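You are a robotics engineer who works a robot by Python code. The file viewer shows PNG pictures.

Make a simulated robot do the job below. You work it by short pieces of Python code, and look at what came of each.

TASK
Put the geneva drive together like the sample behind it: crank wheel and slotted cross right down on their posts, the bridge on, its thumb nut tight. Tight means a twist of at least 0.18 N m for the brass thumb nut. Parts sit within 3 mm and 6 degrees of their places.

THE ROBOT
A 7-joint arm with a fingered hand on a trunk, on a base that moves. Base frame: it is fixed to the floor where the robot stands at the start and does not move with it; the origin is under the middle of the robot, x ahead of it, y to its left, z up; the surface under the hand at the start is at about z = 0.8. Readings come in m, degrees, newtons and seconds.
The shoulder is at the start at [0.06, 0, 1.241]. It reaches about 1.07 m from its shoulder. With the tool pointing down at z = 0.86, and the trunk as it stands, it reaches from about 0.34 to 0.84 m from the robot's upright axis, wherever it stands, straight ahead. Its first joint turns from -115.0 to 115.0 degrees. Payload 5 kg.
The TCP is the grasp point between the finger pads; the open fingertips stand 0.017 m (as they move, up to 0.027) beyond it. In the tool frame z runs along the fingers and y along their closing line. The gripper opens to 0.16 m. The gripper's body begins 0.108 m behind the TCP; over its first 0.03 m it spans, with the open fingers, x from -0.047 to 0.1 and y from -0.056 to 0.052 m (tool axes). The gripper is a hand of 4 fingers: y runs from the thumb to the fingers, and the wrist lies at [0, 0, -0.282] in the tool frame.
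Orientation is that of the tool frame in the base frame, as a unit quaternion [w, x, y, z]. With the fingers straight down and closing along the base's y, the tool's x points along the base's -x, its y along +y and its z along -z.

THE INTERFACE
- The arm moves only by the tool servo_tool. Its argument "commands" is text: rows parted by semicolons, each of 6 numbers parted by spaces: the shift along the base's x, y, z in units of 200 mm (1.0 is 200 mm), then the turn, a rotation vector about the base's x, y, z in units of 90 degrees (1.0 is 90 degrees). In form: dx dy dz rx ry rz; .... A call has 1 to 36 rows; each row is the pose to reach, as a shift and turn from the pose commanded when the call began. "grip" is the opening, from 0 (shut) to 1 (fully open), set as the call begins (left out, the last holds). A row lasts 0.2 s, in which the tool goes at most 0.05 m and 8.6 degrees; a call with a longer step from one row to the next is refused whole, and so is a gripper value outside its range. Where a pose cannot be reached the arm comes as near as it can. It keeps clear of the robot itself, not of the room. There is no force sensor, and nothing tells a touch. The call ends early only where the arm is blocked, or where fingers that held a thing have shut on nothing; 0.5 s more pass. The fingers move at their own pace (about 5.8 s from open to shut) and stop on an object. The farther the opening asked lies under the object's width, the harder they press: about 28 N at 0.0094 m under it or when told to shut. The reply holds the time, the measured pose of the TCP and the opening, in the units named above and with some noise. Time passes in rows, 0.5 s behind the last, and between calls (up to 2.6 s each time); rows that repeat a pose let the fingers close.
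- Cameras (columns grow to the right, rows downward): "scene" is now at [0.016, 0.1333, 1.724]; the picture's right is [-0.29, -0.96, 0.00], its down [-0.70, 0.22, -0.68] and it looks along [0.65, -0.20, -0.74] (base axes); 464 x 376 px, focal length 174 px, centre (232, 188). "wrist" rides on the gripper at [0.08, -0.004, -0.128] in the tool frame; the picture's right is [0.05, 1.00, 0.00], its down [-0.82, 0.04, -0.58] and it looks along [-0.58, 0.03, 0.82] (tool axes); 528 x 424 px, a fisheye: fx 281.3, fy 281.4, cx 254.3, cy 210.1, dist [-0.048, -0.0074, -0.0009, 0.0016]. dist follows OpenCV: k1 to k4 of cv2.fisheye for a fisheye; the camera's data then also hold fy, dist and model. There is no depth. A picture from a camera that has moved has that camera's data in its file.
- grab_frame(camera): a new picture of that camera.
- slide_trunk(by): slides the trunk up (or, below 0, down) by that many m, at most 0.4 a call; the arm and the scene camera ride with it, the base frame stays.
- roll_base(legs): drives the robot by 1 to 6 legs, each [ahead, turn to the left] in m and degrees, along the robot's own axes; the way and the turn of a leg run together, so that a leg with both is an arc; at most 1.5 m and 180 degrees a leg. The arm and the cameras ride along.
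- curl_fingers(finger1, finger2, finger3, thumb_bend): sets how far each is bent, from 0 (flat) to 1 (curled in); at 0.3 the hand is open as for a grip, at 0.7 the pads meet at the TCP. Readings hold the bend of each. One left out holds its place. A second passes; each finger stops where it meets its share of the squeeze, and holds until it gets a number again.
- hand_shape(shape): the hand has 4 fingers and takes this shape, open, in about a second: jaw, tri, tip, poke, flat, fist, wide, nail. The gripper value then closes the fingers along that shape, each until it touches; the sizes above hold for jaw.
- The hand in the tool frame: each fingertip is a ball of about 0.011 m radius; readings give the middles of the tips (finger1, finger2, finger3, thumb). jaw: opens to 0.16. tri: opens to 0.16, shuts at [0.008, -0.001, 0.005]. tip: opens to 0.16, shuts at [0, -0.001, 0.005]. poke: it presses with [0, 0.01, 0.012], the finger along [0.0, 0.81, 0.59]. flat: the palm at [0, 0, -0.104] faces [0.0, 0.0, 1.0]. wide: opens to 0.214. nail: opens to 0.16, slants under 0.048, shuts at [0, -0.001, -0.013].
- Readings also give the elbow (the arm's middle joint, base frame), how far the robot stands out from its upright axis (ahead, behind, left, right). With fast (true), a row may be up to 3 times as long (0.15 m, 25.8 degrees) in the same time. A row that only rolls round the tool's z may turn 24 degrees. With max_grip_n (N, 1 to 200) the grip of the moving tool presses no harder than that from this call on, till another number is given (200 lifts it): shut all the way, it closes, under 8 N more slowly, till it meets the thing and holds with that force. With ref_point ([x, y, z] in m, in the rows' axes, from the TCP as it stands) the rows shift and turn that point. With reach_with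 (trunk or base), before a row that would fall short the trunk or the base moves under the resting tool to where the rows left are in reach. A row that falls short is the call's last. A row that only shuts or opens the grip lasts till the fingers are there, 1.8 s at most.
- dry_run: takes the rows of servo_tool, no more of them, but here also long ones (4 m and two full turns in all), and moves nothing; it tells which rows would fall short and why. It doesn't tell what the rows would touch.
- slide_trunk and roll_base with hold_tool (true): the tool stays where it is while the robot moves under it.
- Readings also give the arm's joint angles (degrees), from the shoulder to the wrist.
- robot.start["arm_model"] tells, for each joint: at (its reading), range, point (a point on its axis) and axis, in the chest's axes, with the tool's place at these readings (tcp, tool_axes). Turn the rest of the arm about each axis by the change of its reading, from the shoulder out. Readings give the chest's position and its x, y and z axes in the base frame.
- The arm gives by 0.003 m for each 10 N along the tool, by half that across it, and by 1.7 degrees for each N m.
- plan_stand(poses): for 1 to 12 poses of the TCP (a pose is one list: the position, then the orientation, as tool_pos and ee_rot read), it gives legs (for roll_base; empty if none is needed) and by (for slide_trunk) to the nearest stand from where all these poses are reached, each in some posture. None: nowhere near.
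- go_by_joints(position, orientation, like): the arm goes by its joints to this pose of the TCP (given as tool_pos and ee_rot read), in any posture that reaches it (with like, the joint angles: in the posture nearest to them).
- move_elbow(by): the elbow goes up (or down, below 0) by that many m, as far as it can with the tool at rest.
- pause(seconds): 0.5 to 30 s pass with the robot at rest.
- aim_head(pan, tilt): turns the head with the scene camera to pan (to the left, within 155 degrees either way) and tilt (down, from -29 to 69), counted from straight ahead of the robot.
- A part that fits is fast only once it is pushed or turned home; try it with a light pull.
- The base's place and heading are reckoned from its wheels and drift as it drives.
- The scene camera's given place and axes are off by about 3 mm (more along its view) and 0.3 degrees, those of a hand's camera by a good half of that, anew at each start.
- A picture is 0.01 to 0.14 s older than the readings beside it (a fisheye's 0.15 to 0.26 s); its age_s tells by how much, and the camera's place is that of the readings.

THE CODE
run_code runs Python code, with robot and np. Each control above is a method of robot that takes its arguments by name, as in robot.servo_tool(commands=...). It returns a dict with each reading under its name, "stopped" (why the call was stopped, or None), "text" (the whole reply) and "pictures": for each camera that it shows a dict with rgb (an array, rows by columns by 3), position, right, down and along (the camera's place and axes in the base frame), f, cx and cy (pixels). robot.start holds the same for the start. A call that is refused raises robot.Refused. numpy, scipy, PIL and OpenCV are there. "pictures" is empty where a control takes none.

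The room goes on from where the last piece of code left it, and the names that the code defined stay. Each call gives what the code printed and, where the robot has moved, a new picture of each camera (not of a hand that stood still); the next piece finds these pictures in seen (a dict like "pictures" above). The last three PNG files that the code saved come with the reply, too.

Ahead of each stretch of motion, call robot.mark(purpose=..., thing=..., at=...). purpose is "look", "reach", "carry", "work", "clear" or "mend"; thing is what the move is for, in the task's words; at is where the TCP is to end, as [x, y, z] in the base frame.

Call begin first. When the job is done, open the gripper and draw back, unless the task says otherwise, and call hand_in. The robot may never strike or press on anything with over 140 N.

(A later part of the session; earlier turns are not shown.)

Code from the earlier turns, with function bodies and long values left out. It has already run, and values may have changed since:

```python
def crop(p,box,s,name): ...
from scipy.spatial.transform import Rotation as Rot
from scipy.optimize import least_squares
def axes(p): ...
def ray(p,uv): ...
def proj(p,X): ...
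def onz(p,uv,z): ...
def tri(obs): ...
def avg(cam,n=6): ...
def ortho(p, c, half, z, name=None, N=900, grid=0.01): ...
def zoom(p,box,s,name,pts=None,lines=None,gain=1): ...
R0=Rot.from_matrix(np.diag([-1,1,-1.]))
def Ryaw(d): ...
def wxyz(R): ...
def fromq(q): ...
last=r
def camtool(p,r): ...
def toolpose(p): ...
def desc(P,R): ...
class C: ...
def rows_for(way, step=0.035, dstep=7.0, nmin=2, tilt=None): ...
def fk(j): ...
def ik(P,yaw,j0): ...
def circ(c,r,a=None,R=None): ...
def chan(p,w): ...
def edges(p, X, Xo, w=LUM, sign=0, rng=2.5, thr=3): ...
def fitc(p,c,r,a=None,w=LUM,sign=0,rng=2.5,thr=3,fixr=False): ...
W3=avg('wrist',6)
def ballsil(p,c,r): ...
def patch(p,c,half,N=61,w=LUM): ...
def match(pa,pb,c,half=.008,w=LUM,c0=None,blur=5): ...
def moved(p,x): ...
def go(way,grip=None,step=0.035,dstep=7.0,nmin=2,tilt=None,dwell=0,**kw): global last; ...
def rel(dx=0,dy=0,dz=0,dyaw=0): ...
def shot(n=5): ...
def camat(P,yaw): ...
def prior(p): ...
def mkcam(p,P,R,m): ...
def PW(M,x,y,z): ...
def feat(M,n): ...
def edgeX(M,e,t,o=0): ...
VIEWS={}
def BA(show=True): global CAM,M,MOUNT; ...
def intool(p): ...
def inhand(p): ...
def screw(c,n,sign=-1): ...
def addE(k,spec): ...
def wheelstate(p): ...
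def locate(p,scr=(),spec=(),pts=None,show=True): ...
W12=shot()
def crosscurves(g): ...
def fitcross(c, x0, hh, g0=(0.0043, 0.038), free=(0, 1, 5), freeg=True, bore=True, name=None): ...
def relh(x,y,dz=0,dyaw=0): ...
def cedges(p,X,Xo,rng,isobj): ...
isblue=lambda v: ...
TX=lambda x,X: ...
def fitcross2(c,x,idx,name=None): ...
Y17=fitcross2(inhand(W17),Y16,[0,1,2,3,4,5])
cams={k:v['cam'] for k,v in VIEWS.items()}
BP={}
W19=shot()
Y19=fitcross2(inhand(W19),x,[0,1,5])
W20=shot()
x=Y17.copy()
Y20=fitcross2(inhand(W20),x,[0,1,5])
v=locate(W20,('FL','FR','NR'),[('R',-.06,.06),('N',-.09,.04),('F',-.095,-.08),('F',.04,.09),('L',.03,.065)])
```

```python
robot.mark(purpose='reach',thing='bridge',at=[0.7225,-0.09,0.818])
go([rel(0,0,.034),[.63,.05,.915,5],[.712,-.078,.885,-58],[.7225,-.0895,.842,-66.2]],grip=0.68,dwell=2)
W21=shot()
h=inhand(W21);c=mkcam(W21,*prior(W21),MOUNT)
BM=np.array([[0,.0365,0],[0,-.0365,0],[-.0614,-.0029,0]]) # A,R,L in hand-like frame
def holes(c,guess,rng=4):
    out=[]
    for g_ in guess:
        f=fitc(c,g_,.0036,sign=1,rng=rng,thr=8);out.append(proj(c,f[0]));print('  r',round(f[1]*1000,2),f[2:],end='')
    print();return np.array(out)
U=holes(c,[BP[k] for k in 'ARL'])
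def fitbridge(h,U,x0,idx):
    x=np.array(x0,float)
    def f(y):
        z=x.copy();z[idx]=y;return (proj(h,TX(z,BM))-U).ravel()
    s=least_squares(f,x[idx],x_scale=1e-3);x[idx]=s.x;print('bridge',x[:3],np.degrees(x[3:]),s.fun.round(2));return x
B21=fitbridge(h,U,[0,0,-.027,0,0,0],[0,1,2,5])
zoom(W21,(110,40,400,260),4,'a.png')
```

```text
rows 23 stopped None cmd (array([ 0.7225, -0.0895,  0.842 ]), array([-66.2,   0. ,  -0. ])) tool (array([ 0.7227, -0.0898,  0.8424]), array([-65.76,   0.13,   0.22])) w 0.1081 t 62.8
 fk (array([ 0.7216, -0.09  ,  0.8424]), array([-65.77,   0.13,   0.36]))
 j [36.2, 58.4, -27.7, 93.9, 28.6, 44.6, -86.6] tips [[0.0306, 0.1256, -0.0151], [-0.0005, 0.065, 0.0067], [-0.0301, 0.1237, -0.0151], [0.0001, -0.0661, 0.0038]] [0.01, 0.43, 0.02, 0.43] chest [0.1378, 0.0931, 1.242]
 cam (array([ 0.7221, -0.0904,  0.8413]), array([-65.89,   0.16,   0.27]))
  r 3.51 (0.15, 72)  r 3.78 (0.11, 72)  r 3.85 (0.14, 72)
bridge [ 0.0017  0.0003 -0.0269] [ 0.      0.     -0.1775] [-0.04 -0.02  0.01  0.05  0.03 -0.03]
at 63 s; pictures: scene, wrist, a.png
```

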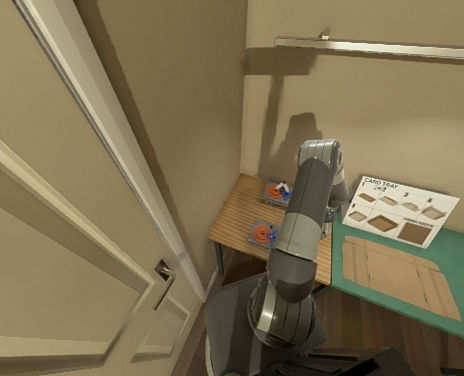

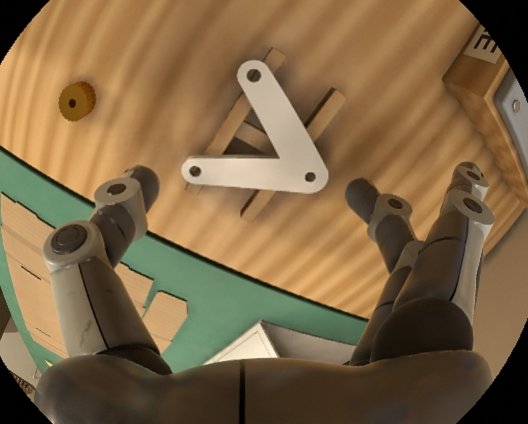

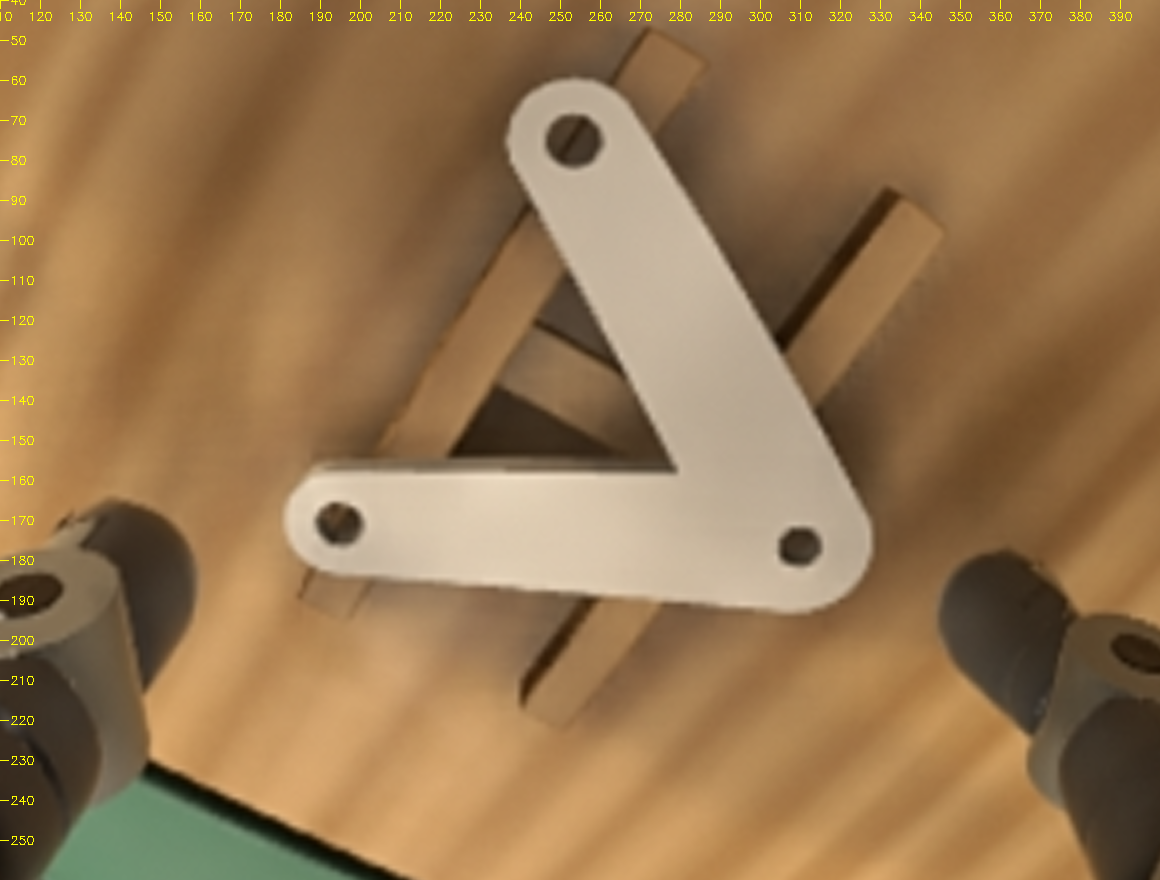

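```python
def fitball(h,c,r,a0,a1):
    x=np.array([c[0],c[1],r])
    def sil(x,s=1):
        cc=np.array([x[0],x[1],c[2]]);d=cc-h['position'];L=np.linalg.norm(d);d/=L;e1=h['right']-d*(d@h['right']);e1/=np.linalg.norm(e1);e2=np.cross(d,e1);a=np.radians(np.arange(a0,a1,4))
        return cc+s*x[2]/np.sqrt(1-(x[2]/L)**2)*(np.outer(np.cos(a),e1)+np.outer(np.sin(a),e2))
    for rg in(5,2,2):
        u,n,ok=edges(h,sil(x),sil(x,1.1),w=(1,0,0),sign=1,rng=rg)
        s=least_squares(lambda y:((proj(h,sil(y))-u)*n).sum(1)[ok],x,x_scale=1e-3,loss='soft_l1',f_scale=.3);x=s.x
    return x,np.std(s.fun)
print(fitball(h,[0,.065,-.0065],.0105,140,270),fitball(h,[0,-.066,-.004],.012,-90,30))
print(fitball(inhand(W12),[0,.028,-.006],.0105,130,260),fitball(inhand(W3),[0,-.03,-.004],.012,-90,40))
f=fitc(c,BP['nut'],.003,sign=1,rng=4);print(f,fitc(c,f[0],.014,w=(1,0,-1.5),sign=-1,rng=3))
zoom(W21,(50,70,110,130),12,'a.png',lines=[circ(f[0],.014),circ(f[0]-[0,0,.012],.014)])
```

```text
(array([0.0003, 0.0649, 0.0099]), np.float64(0.15668315962327337)) (array([ 0.0005, -0.0662,  0.0125]), np.float64(0.20055535947577247))
(array([0.0003, 0.0291, 0.0102]), np.float64(0.28024112454469435)) (array([ 0.0009, -0.0302,  0.0124]), np.float64(0.2429238254729974))
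(array([ 0.5899, -0.0958,  0.8123]), np.float64(0.003235425724763305), 0.09, 72) (array([ 0.5907, -0.0952,  0.8123]), np.float64(0.013760737870741975), 0.54, 55)
at 63 s; pictures: a.png
```

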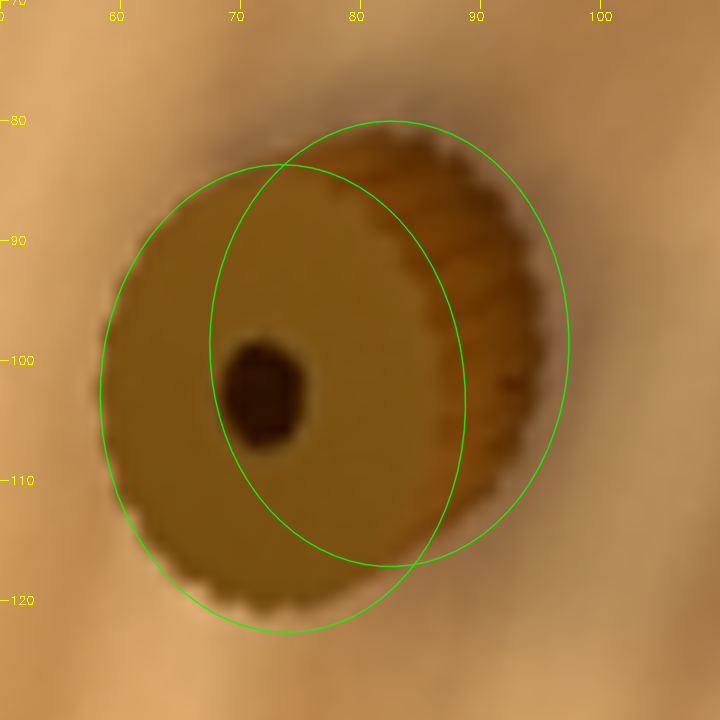

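```python
go([relh(.001,.0012,-.010),relh(.001,.0012,-.0243)],step=.008,dwell=1)
W22=shot(3);h=inhand(W22);U=holes(h,TX(np.array([.0005,-.0009,-.0027,0,0,0]),BM));B22=fitbridge(h,U,B21,[0,1,2,5])
if np.hypot(B22[0]-.0005,B22[1]+.0009)<.0014 and B22[2]>-.0034:
    go([rel()],nmin=1,grip=0.5,max_grip_n=22)
    W23=shot(3);h=inhand(W23);U=holes(h,TX(B22,BM));B23=fitbridge(h,U,B22,[0,1,2,5])
    zoom(W23,(110,40,400,260),4,'a.png')
```

```text
rows 4 stopped None cmd (array([ 0.724 , -0.0899,  0.8177]), array([-66.2,   0. ,  -0. ])) tool (array([ 0.724 , -0.0894,  0.8184]), array([-66.33,   0.07,   0.32])) w 0.108 t 64.1
 fk (array([ 0.7236, -0.0894,  0.819 ]), array([-66.26,   0.02,   0.41]))
 j [37.1, 61.0, -26.4, 92.5, 30.1, 42.8, -86.1] tips [[0.0306, 0.1256, -0.0151], [-0.0001, 0.0636, 0.0059], [-0.0301, 0.1237, -0.0151], [0.0001, -0.0661, 0.0038]] [0.01, 0.43, 0.02, 0.43] chest [0.1375, 0.0929, 1.2421]
 cam (array([ 0.7239, -0.0899,  0.8188]), array([-66.3 ,   0.04,   0.34]))
  r 3.49 (0.15, 72)  r 3.76 (0.16, 72)  r 3.85 (0.15, 72)
bridge [ 0.0012 -0.0014 -0.0037] [0.     0.     0.2203] [ 0.1   0.04 -0.03 -0.11 -0.06  0.07]
at 64 s; pictures: scene, wrist
```

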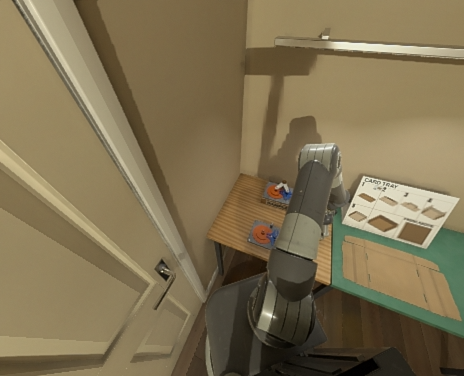

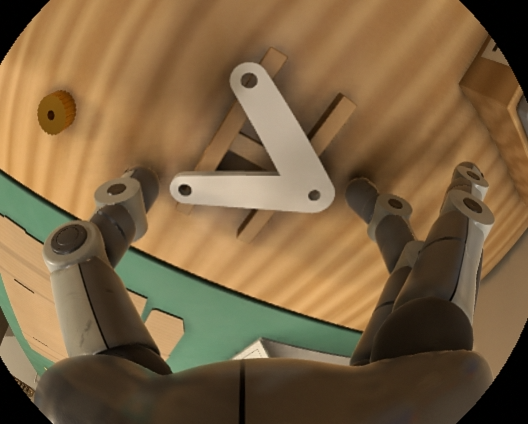

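```python
go([relh(.0005,-.0003,.0005)],nmin=1,grip=0.5,max_grip_n=22,dwell=6)
W23=shot(3);h=inhand(W23);U=holes(h,TX(B22,BM));B23=fitbridge(h,U,B22,[0,1,2,5])
zoom(W23,(110,40,400,260),4,'a.png')
```

```text
rows 1 stopped None cmd (array([ 0.7239, -0.0905,  0.8182]), array([-66.2,   0. ,  -0. ])) tool (array([ 0.7235, -0.0904,  0.8182]), array([-66.33,   0.07,   0.32])) w 0.0979 t 66.6
 fk (array([ 0.7229, -0.0903,  0.8196]), array([-66.3 ,   0.01,   0.43]))
 j [37.2, 60.9, -26.4, 92.6, 30.1, 42.8, -86.2] tips [[0.0303, 0.0937, 0.0049], [-0.0002, 0.0514, 0.006], [-0.0297, 0.0949, 0.0037], [-0.0004, -0.0575, 0.0041]] [0.27, 0.49, 0.27, 0.44] chest [0.1377, 0.093, 1.242]
 cam (array([ 0.7234, -0.0902,  0.8191]), array([-66.32,   0.06,   0.36]))
  r 3.53 (0.17, 72)  r 3.87 (0.15, 72)  r 3.81 (0.14, 41)
bridge [ 0.001  -0.0027 -0.0026] [0.     0.     1.9892] [ 0.2   0.22  0.05 -0.31 -0.2   0.09]
at 67 s; pictures: scene, wrist, a.png
```

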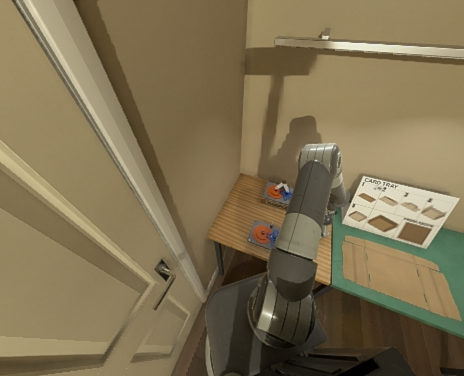

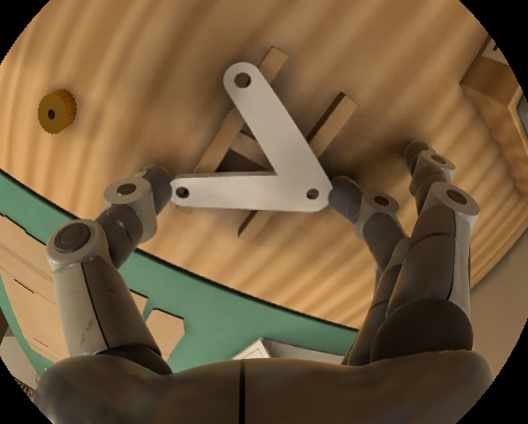

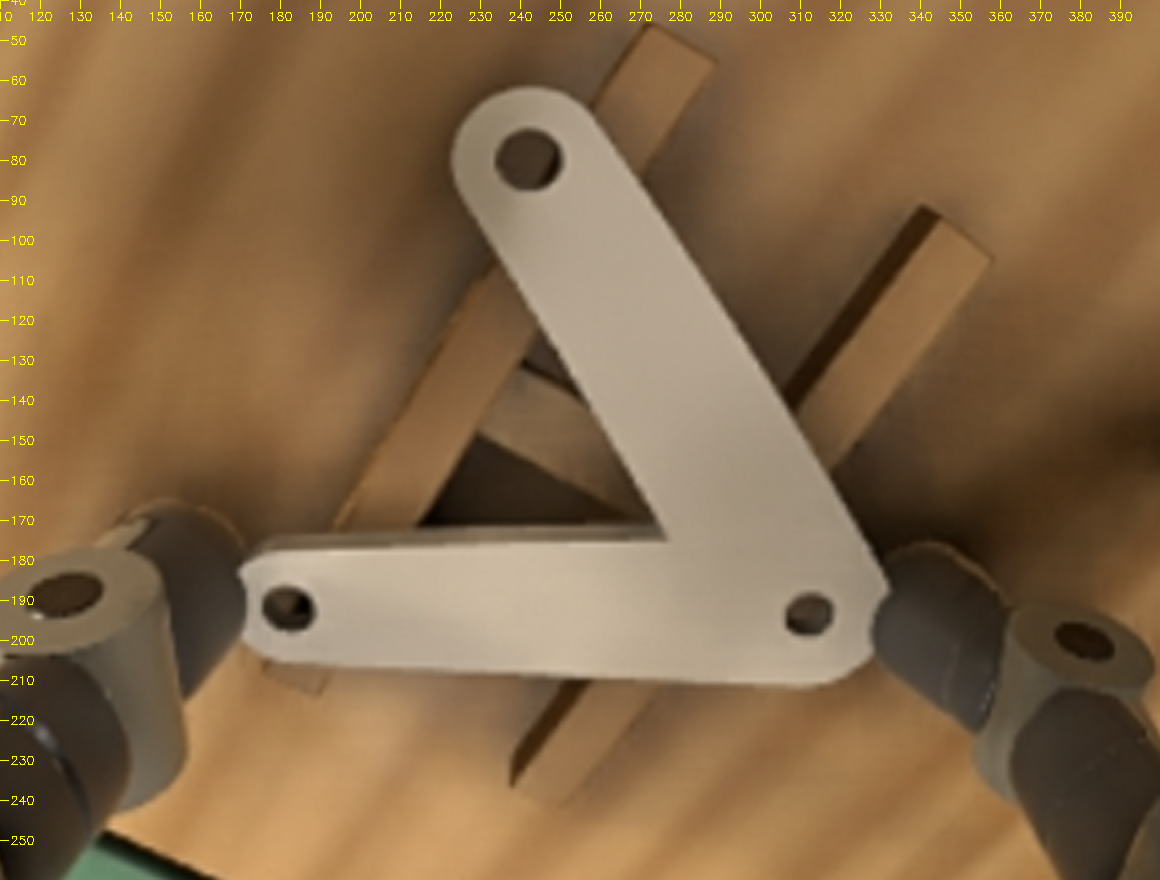

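```python
robot.mark(purpose='carry',thing='bridge',at=[0.619,0.139,0.86])
go([rel(0,0,.012)],nmin=3)
W24=shot(3);h=inhand(W24);U=holes(h,TX(B23,BM));B24=fitbridge(h,U,B23,[0,1,2,3,4,5])
zoom(W24,(110,40,400,260),4,'a.png')
```

```text
rows 3 stopped None cmd (array([ 0.7239, -0.0905,  0.8302]), array([-66.2,   0. ,  -0. ])) tool (array([ 0.7243, -0.0897,  0.83  ]), array([-66.33,   0.23,   0.28])) w 0.0979 t 67.6
 fk (array([ 0.7236, -0.09  ,  0.8319]), array([-66.29,   0.05,   0.37]))
 j [36.7, 59.6, -27.0, 93.1, 29.1, 43.8, -85.9] tips [[0.0303, 0.0937, 0.0049], [-0.0002, 0.0514, 0.006], [-0.0297, 0.0949, 0.0037], [-0.0004, -0.0575, 0.0041]] [0.27, 0.49, 0.27, 0.43] chest [0.1377, 0.093, 1.242]
 cam (array([ 0.7241, -0.089 ,  0.8312]), array([-66.32,   0.16,   0.32]))
  r 3.57 (0.15, 72)  r 3.93 (0.2, 72)  r 3.74 (0.12, 72)
bridge [ 0.001  -0.0028 -0.0025] [-0.9014 -4.354   1.9925] [0. 0. 0. 0. 0. 0.]
at 68 s; pictures: scene, wrist, a.png
```

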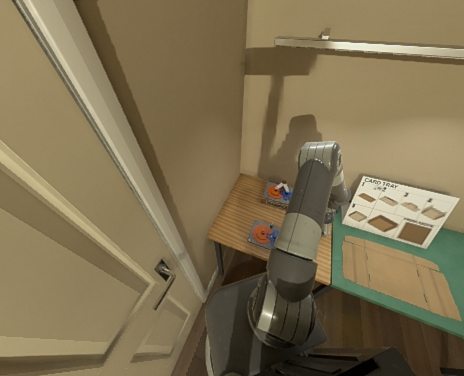

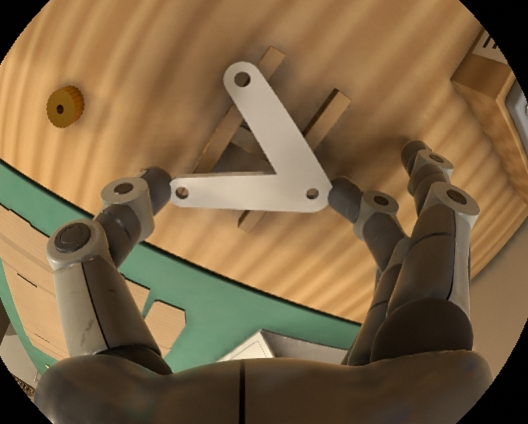

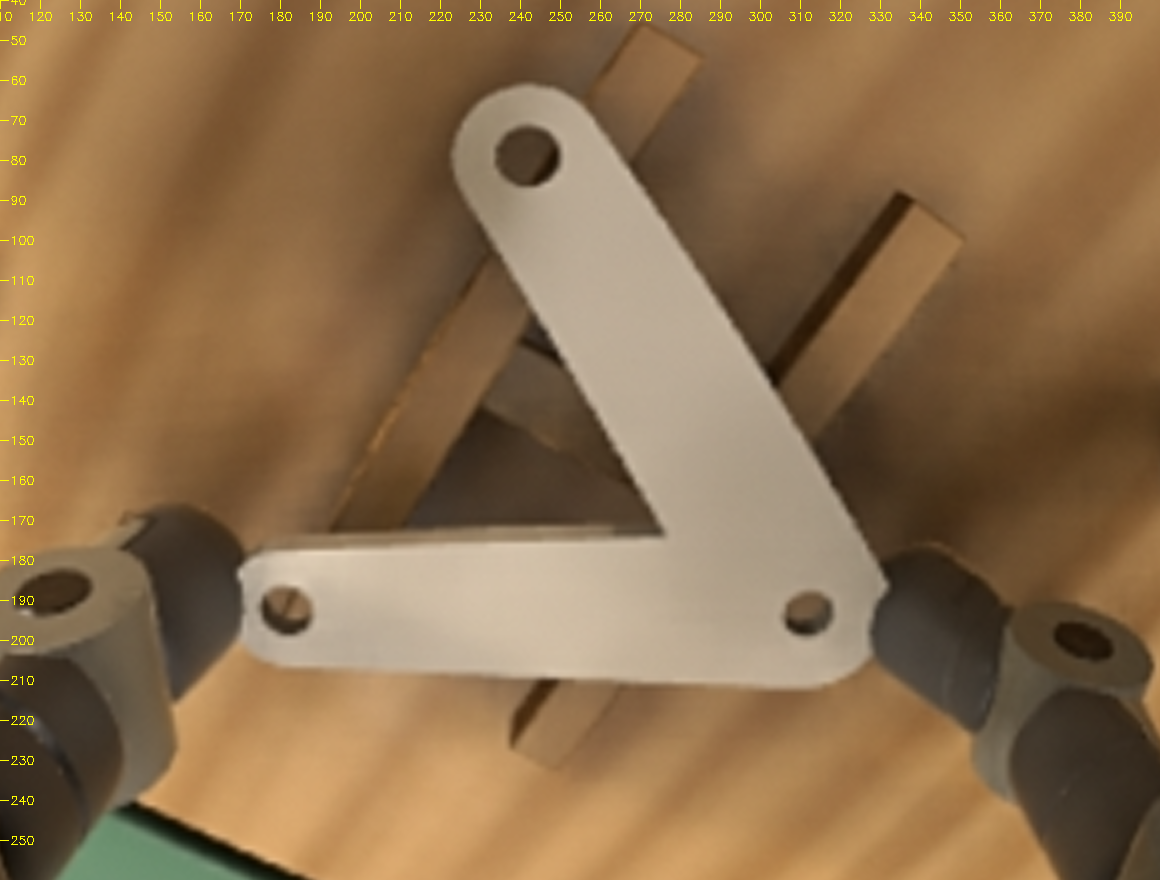

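```python
def bcurves(ra,re):
    A=BM[0];L=[]
    for k,E in((1,BM[1]),(2,BM[2])):
        d=E-A;l=np.linalg.norm(d);d=d/l;sn=(ra-re)/l
        for s in(1,-1):
            n=s*np.array([-d[1],d[0],0])*np.sqrt(1-sn*sn)+d*sn;inner=n@(BM[3-k]-A)>0
            t=np.linspace(.38 if inner else .05,.95,14)[:,None];X=(A+n*ra)*(1-t)+(E+n*re)*t;L.append((X,X+n*.001))
    a=np.degrees(np.arctan2(d[1],d[0]))+np.linspace(-85,85,18);L.append((circ(BM[2],re,a),circ(BM[2],re+.001,a)))
    return L
def fitb2(c,x,idx,usehole=(0,1,2)):
    x=np.array(x,float);usehole=list(usehole)
    for it in range(3):
        E=[edges(c,TX(x,X),TX(x,Xo),sign=-1,rng=[3,1.5,1.5][it],thr=6) for X,Xo in bcurves(*x[6:8])]
        U=np.array([proj(c,fitc(c,g_,.0037,sign=1,rng=2,thr=6)[0]) for g_ in TX(x,BM)[usehole]]).reshape(-1,2)
        def f(y):
            z=x.copy();z[idx]=y
            return np.concatenate([((proj(c,TX(z,X))-u)*n).sum(1)[ok] for (X,_),(u,n,ok) in zip(bcurves(*z[6:8]),E)]+[3*(proj(c,TX(z,BM))[usehole]-U).ravel()])
        s=least_squares(f,x[idx],x_scale=1e-3,loss='soft_l1',f_scale=.3);x[idx]=s.x
    print('bridge',x[:3],np.degrees(x[3:6]),x[6:],np.std(s.fun).round(2),len(s.fun));return x
Z22=fitb2(inhand(W22),np.r_[B22,.012,.009],[0,1,2,3,4,5,6,7])
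Z23=fitb2(inhand(W23),np.r_[B23,Z22[6:]],[0,1,2,3,4,5])
Z24=fitb2(inhand(W24),Z23,[0,1,2,3,4,5])
mid=(feat(M,'S')+feat(M,'R'))/2;d=feat(M,'S')-feat(M,'R');yw=np.degrees(np.arctan2(d[1],d[0]))-90-np.degrees(Z24[5])
T=mid-Rot.from_euler('z',yw,degrees=True).apply(Z24[:3]);print(T,yw)
go([[.715,-.07,.868,-66.5],[.66,.05,.90,yw],[T[0]+.003,T[1]-.008,.894,yw],[T[0],T[1],.882,yw]],step=.03,dwell=2)
W25=shot();Z25=fitb2(inhand(W25),Z24,[0,1,2,3,4,5])
zoom(mkcam(W25,*prior(W25),MOUNT),(110,20,400,280),4,'a.png',pts=[feat(M,n) for n in('NL','NR','FL','FR','L','R','S')])
```

```text
bridge [ 0.0012 -0.0014 -0.0036] [-0.1912 -0.0717  0.2093] [0.0121 0.0091] 0.17 80
bridge [ 0.0012 -0.0026 -0.0028] [-0.6509 -1.059   1.8617] [0.0121 0.0091] 0.18 80
bridge [ 0.001  -0.0028 -0.0025] [-0.899  -4.5774  1.9622] [0.0121 0.0091] 0.2 80
[0.6201 0.1404 0.8648] -68.28701051257951
rows 12 stopped None cmd (array([0.6201, 0.1404, 0.882 ]), array([-68.29,   0.  ,  -0.  ])) tool (array([0.6202, 0.1409, 0.8826]), array([-68.08,   0.16,   0.38])) w 0.0979 t 70.5
 fk (array([0.6184, 0.1402, 0.8831]), array([-68.04,   0.18,   0.31]))
 j [8.1, 41.7, -27.7, 123.4, 38.6, 29.9, -67.9] tips [[0.0303, 0.0937, 0.0049], [-0.0002, 0.0514, 0.006], [-0.0297, 0.0949, 0.0037], [-0.0004, -0.0575, 0.0041]] [0.27, 0.49, 0.27, 0.43] chest [0.1377, 0.093, 1.2423]
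 cam (array([0.6186, 0.1404, 0.8825]), array([-68.16,   0.21,   0.23]))
bridge [ 0.0011 -0.0028 -0.0026] [-1.0389 -4.3471  1.916 ] [0.0121 0.0091] 0.18 72
at 71 s; pictures: scene, wrist, a.png
```

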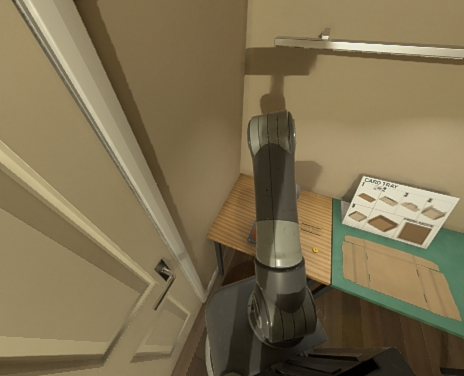

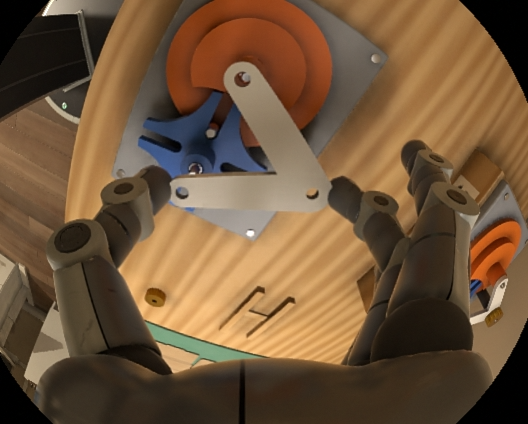

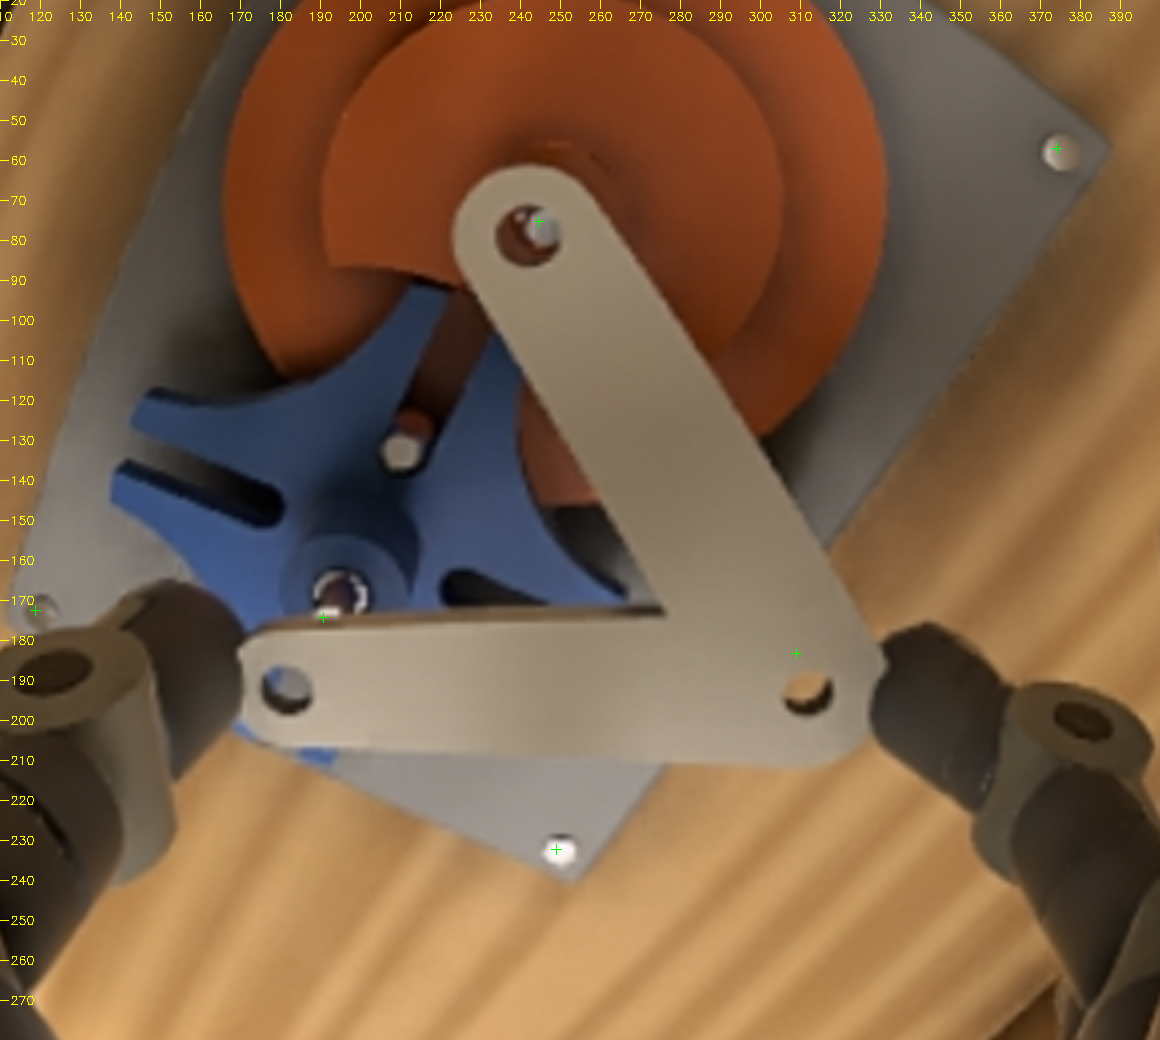

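```python
SP25=[('F',0.01,.095),('F',-.095,-.07),('R',-.01,.065),('L',.055,.072),('N',-.06,.03)]
def brerr(p,Z,v):
    Rh=v['R']*R0.inv();H=v['P']+Rh.apply(TX(Z,BM-[0,0,.0025]));G=np.array([feat(M,k) for k in 'SRL']);e=G-H
    print('pin-hole mm',(e*1000).round(2).tolist())
    r=H-v['P'];A=np.zeros((6,3));A[0::2,0]=1;A[1::2,1]=1;A[0::2,2]=-r[:,1];A[1::2,2]=r[:,0]
    s=np.linalg.lstsq(A,e[:,:2].ravel(),rcond=None)[0];s[2]=np.degrees(s[2]);print('corr',s[:2]*1000,s[2]);return s
v=VIEWS['W25']=locate(W25,('FL','FR','NR'),SP25,pts={'L':(245.8,76.8)})
s=brerr(W25,Z25,v)
zoom(v['cam'],(170,55,280,205),8,'a.png',lines=[circ(feat(M,'L'),.003),circ(feat(M,'R'),.003),circ(feat(M,'R')-[0,0,.009],.0045)],gain=1.3)
```

```text
loc (array([0.6183, 0.1413, 0.8832]), array([-68.22,   0.32,   0.17])) {'L': [0.2, 0.1], 'FL': [-0.4, -0.1], 'FR': [0.3, -0.4], 'NR': [-0.3, -1.3]} [('F', 0.05), ('F', 0.1), ('R', 0.17), ('L', -0.05), ('N', 0.07)]
pin-hole mm [[1.64, -0.78, -10.55], [2.01, -0.64, -20.93], [1.72, -0.48, -15.8]]
corr [ 1.7943 -0.6341] 0.0035801514707482327
at 71 s; pictures: a.png
```

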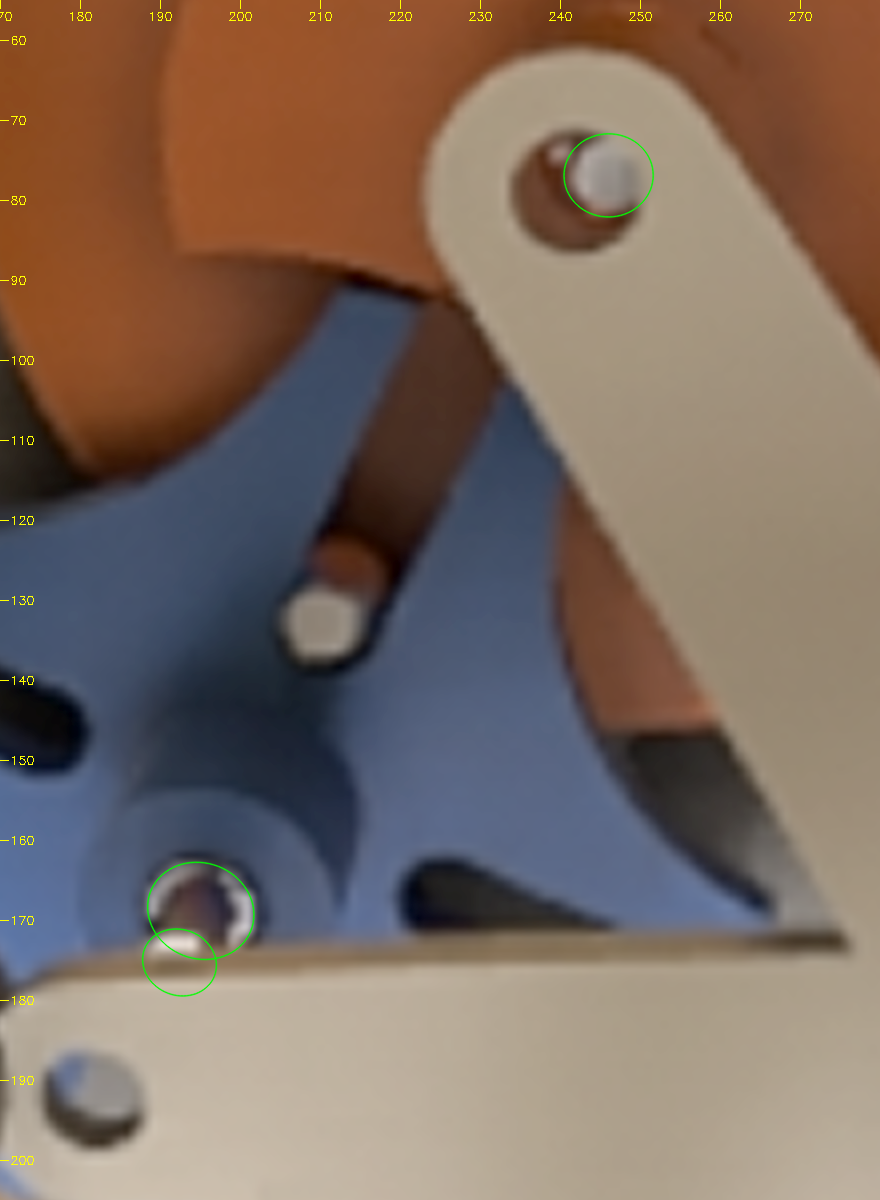

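```python
go([rel(s[0],s[1],-.006)],nmin=3,dwell=1)
W26=shot();Z26=fitb2(inhand(W26),Z25,[0,1,2,3,4,5],usehole=(0,1))
v=VIEWS['W26']=locate(W26,('FL','FR','NR'),SP25);s=brerr(W26,Z26,v)
zoom(v['cam'],(160,55,340,215),6,'a.png',lines=[circ(feat(M,'L'),.003),circ(feat(M,'R')-[0,0,.009],.0045)],gain=1.3)
```

```text
rows 3 stopped None cmd (array([0.6219, 0.1398, 0.876 ]), array([-68.29,   0.  ,  -0.  ])) tool (array([0.6217, 0.1397, 0.8767]), array([-68.08,   0.16,   0.38])) w 0.0979 t 71.4
 fk (array([0.6204, 0.1382, 0.877 ]), array([-68.08,   0.25,   0.31]))
 j [9.0, 42.6, -27.0, 122.8, 39.1, 29.5, -68.3] tips [[0.0303, 0.0937, 0.0049], [-0.0002, 0.0514, 0.006], [-0.0297, 0.0949, 0.0037], [-0.0004, -0.0575, 0.0041]] [0.27, 0.49, 0.27, 0.43] chest [0.1378, 0.0931, 1.2423]
 cam (array([0.6211, 0.1398, 0.8766]), array([-68.09,   0.19,   0.17]))
bridge [ 0.0011 -0.0028 -0.0027] [-1.273  -3.8268  1.8781] [0.0121 0.0091] 0.19 71
loc (array([0.6202, 0.1406, 0.8785]), array([-68.17,   0.21,   0.22])) {'FL': [-0.4, -0.1], 'FR': [0.2, -0.5], 'NR': [-1.1, -0.9]} [('F', 0.13), ('F', 0.11), ('R', 0.13), ('L', -0.04), ('N', -0.0)]
pin-hole mm [[-0.24, -0.07, -5.71], [0.12, 0.08, -16.21], [-0.15, 0.2, -11.58]]
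corr [-0.0913  0.07  ] -0.0004123361124465984
at 71 s; pictures: scene, wrist, a.png
```

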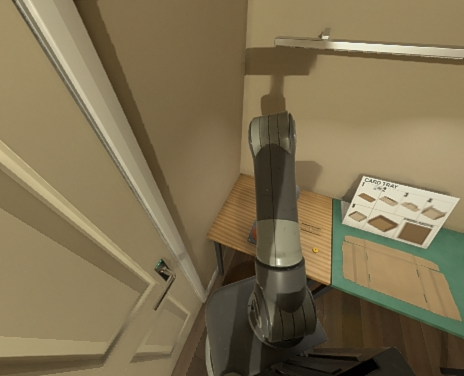

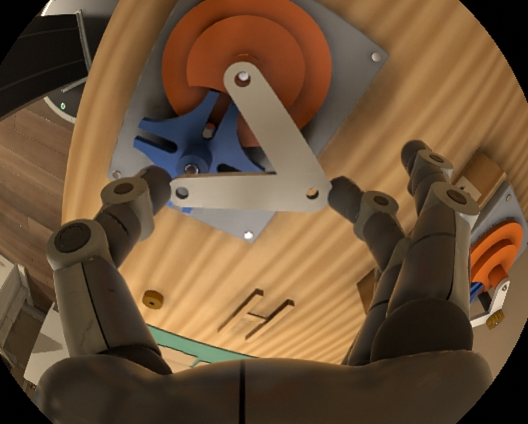

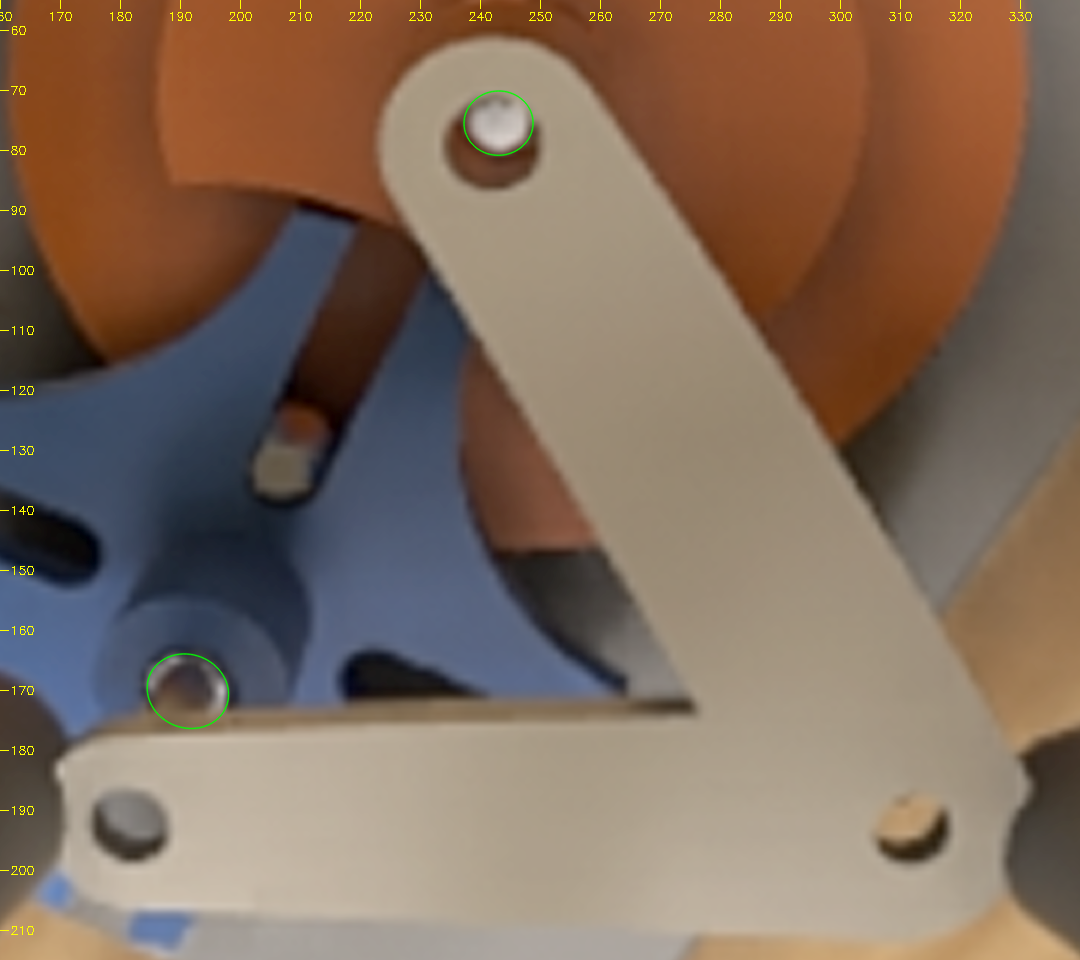

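```python
go([rel(-.0001,0,-.012)],step=.004,dwell=1)
W27=shot();Z27=fitb2(inhand(W27),Z26,[0,1,2,3,4,5],usehole=())
v=VIEWS['W27']=locate(W27,('FL','FR'),SP25);s=brerr(W27,Z27,v)
zoom(v['cam'],(160,55,340,215),6,'a.png',pts=[feat(M,k) for k in 'LRS'],gain=1.3)
```

```text
rows 4 stopped None cmd (array([0.6218, 0.1398, 0.864 ]), array([-68.29,   0.  ,  -0.  ])) tool (array([0.6224, 0.1402, 0.8652]), array([-67.98,   0.16,   0.38])) w 0.0979 t 72.5
 fk (array([0.6214, 0.1402, 0.865 ]), array([-68.04,   0.13,   0.36]))
 j [10.2, 44.0, -25.3, 122.3, 40.8, 27.9, -68.9] tips [[0.0303, 0.0937, 0.0049], [-0.0002, 0.0514, 0.006], [-0.0297, 0.0949, 0.0037], [-0.0004, -0.0575, 0.0041]] [0.27, 0.49, 0.27, 0.43] chest [0.1378, 0.0931, 1.2423]
 cam (array([0.6215, 0.1415, 0.864 ]), array([-68.15,   0.28,   0.24]))
bridge [ 0.001  -0.0029 -0.0024] [-1.2279 -1.818   1.7196] [0.0121 0.0091] 0.19 72
loc (array([0.6209, 0.1404, 0.8668]), array([-68.05,   0.3 ,   0.33])) {'FL': [-0.4, -0.1], 'FR': [0.2, -0.5]} [('F', 0.2), ('F', 0.0), ('R', 0.05), ('L', -0.03), ('N', 0.11)]
pin-hole mm [[-0.76, 0.03, 5.56], [-0.39, 0.16, -4.84], [-0.69, 0.17, -2.55]]
corr [-0.603   0.1298] 0.041820558501987945
at 73 s; pictures: scene, wrist, a.png
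```

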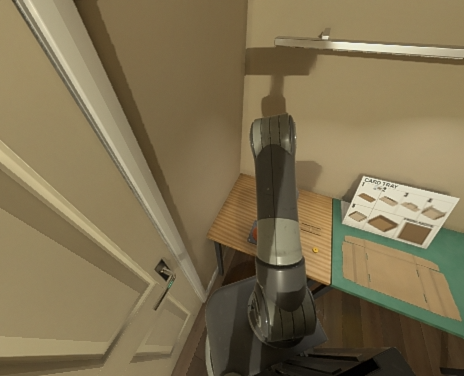

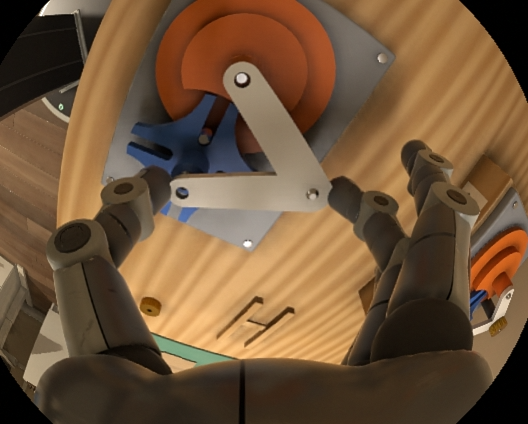

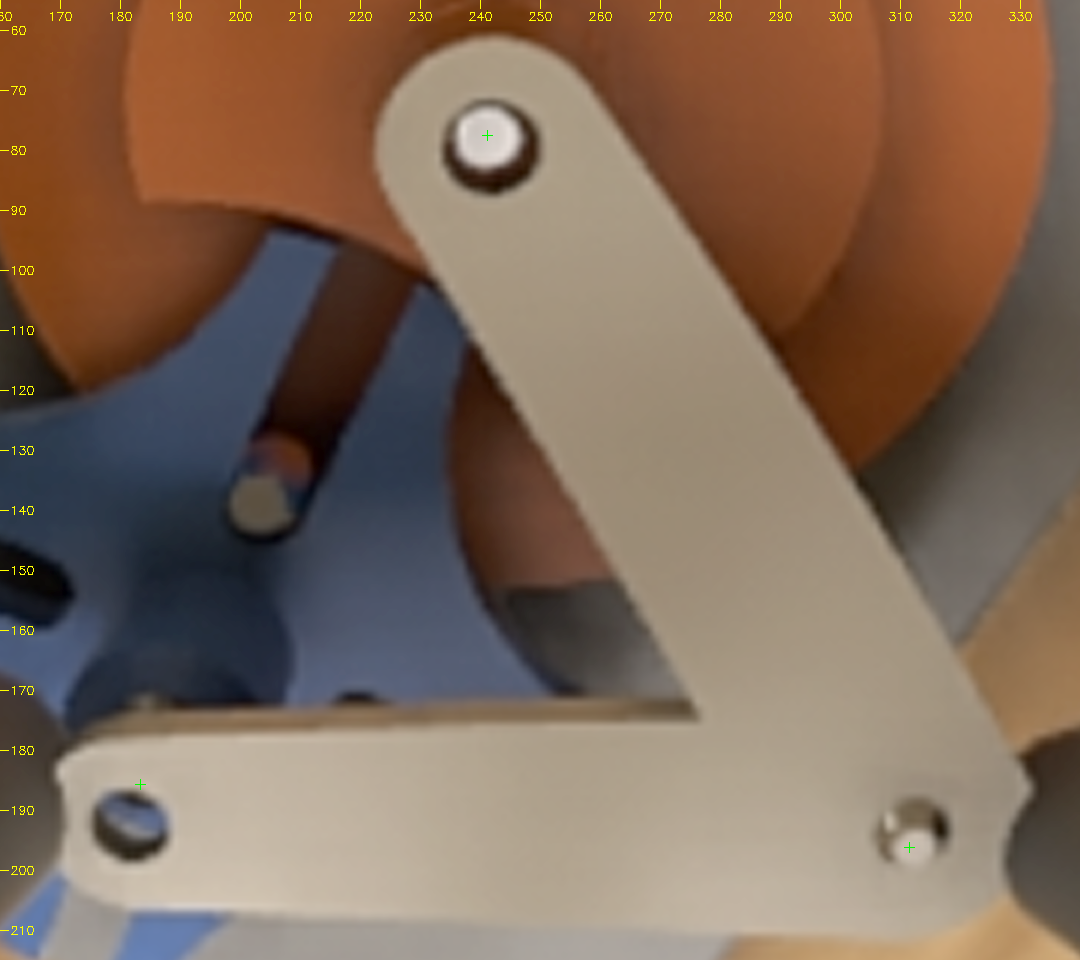

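```python
go([rel(-.0007,0,-.0003),rel(-.0008,0,-.0055)],step=.002,dwell=1)
W28=shot();Z28=fitb2(inhand(W28),Z27,[0,1,2,3,4,5],usehole=())
v=VIEWS['W28']=locate(W28,('FL','FR'),SP25);s=brerr(W28,Z28,v)
zoom(v['cam'],(160,55,340,215),6,'a.png',pts=[feat(M,k) for k in 'LRS'],gain=1.3)
```

```text
rows 4 stopped None cmd (array([0.621 , 0.1398, 0.8585]), array([-68.29,   0.  ,  -0.  ])) tool (array([0.6214, 0.1404, 0.8586]), array([-68.08,   0.16,   0.38])) w 0.0979 t 73.7
 fk (array([0.6207, 0.1399, 0.8595]), array([-68.08,   0.13,   0.38]))
 j [10.9, 44.6, -24.5, 122.2, 41.6, 27.1, -69.3] tips [[0.0303, 0.0937, 0.0049], [-0.0002, 0.0514, 0.006], [-0.0297, 0.0949, 0.0037], [-0.0004, -0.0575, 0.0041]] [0.27, 0.49, 0.27, 0.43] chest [0.1377, 0.0932, 1.2423]
 cam (array([0.6212, 0.14  , 0.8585]), array([-68.29,   0.13,   0.25]))
bridge [ 0.001  -0.0029 -0.0021] [-1.508   1.1239  1.5288] [0.0121 0.0091] 0.22 73
loc (array([0.62  , 0.14  , 0.8596]), array([-68.13,   0.22,   0.33])) {'FL': [-0.4, -0.1], 'FR': [0.1, -0.5]} [('F', 0.19), ('F', 0.04), ('R', 0.01), ('L', -0.06), ('N', 0.12)]
pin-hole mm [[0.18, 0.45, 12.6], [0.67, 0.31, 2.03], [0.0, 0.32, 1.27]]
corr [0.3709 0.4196] 0.31369633373998024
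at 74 s; pictures: scene, wrist, a.png
```

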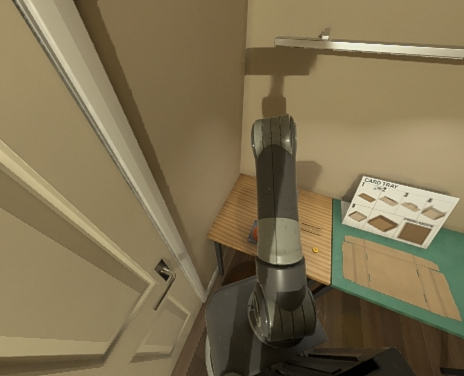

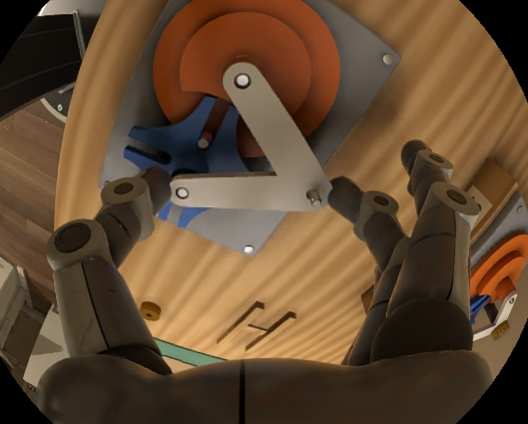

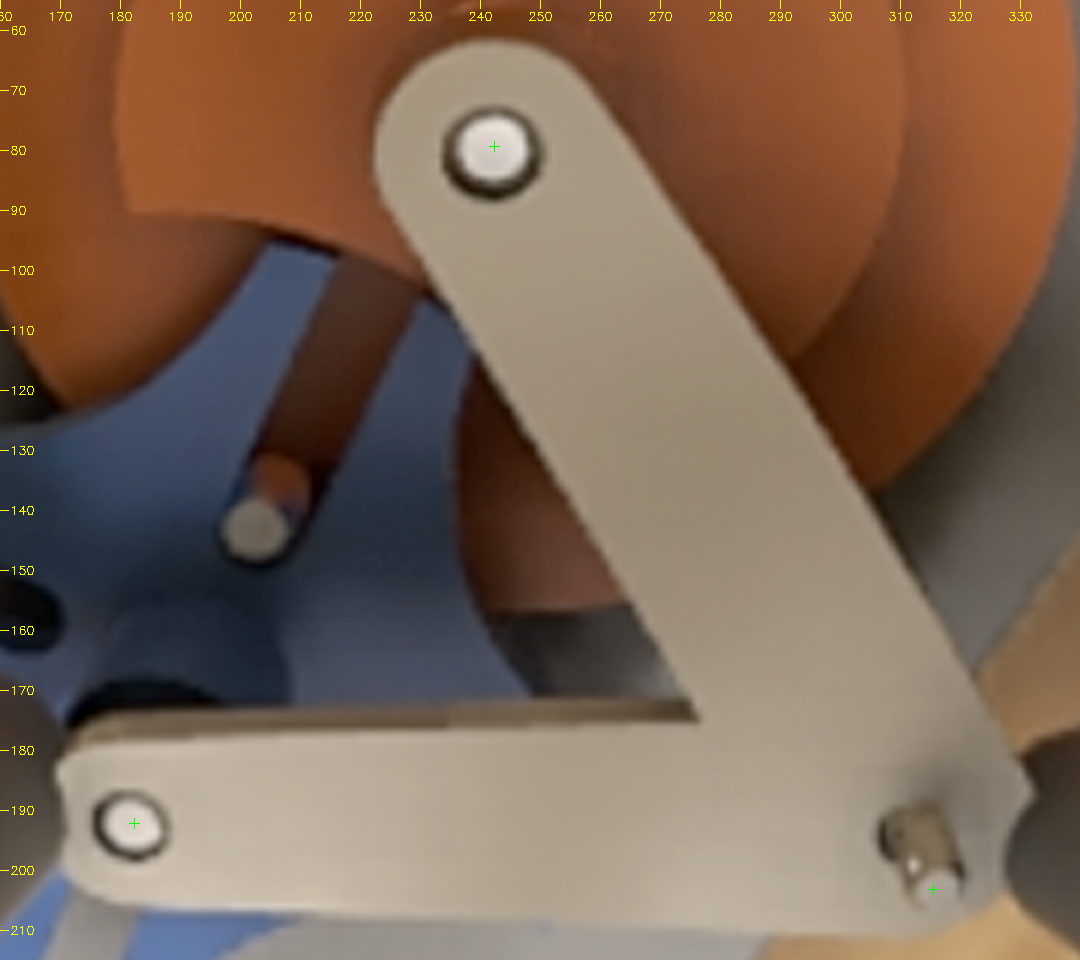

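```python
robot.mark(purpose='clear',thing='bridge',at=[0.621,0.14,0.89])
go([rel(.0003,.0003,0)],nmin=1,grip=0.69,dwell=6)
W29=shot();x=Z28.copy();x[2]-=.003;x[3:5]=0;Z29=fitb2(inhand(W29),x,[0,1,2,3,4,5],usehole=())
v=VIEWS['W29']=locate(W29,('FL','FR'),SP25);s=brerr(W29,Z29,v)
zoom(v['cam'],(160,55,340,215),6,'a.png',pts=[feat(M,k) for k in 'LRS'],gain=1.3)
```

```text
rows 1 stopped None cmd (array([0.6213, 0.1401, 0.8585]), array([-68.29,   0.  ,  -0.  ])) tool (array([0.6215, 0.1404, 0.8588]), array([-67.98,   0.16,   0.38])) w 0.1111 t 75.9
 fk (array([0.6196, 0.1397, 0.8592]), array([-68.01,   0.23,   0.37]))
 j [10.9, 44.6, -24.5, 122.3, 41.6, 27.1, -69.4] tips [[0.0305, 0.1238, -0.0132], [-0.0006, 0.0657, 0.0078], [-0.0303, 0.1246, -0.0156], [-0.0003, -0.0682, 0.0042]] [0.02, 0.42, 0.01, 0.42] chest [0.1377, 0.0931, 1.2423]
 cam (array([0.6213, 0.1401, 0.8587]), array([-68.25,   0.09,   0.27]))
bridge [ 0.001  -0.0028 -0.0044] [-0.1971  0.2035  1.5056] [0.0121 0.0091] 0.21 74
loc (array([0.6201, 0.14  , 0.859 ]), array([-68.08,   0.15,   0.32])) {'FL': [-0.5, -0.2], 'FR': [0.0, -0.3]} [('F', 0.2), ('F', 0.02), ('R', 0.01), ('L', -0.04), ('N', 0.06)]
pin-hole mm [[-0.17, 0.33, 14.76], [0.34, 0.2, 5.9], [-0.29, 0.2, 5.42]]
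corr [0.0411 0.3006] 0.2912041199221975
at 76 s; pictures: scene, wrist, a.png
```

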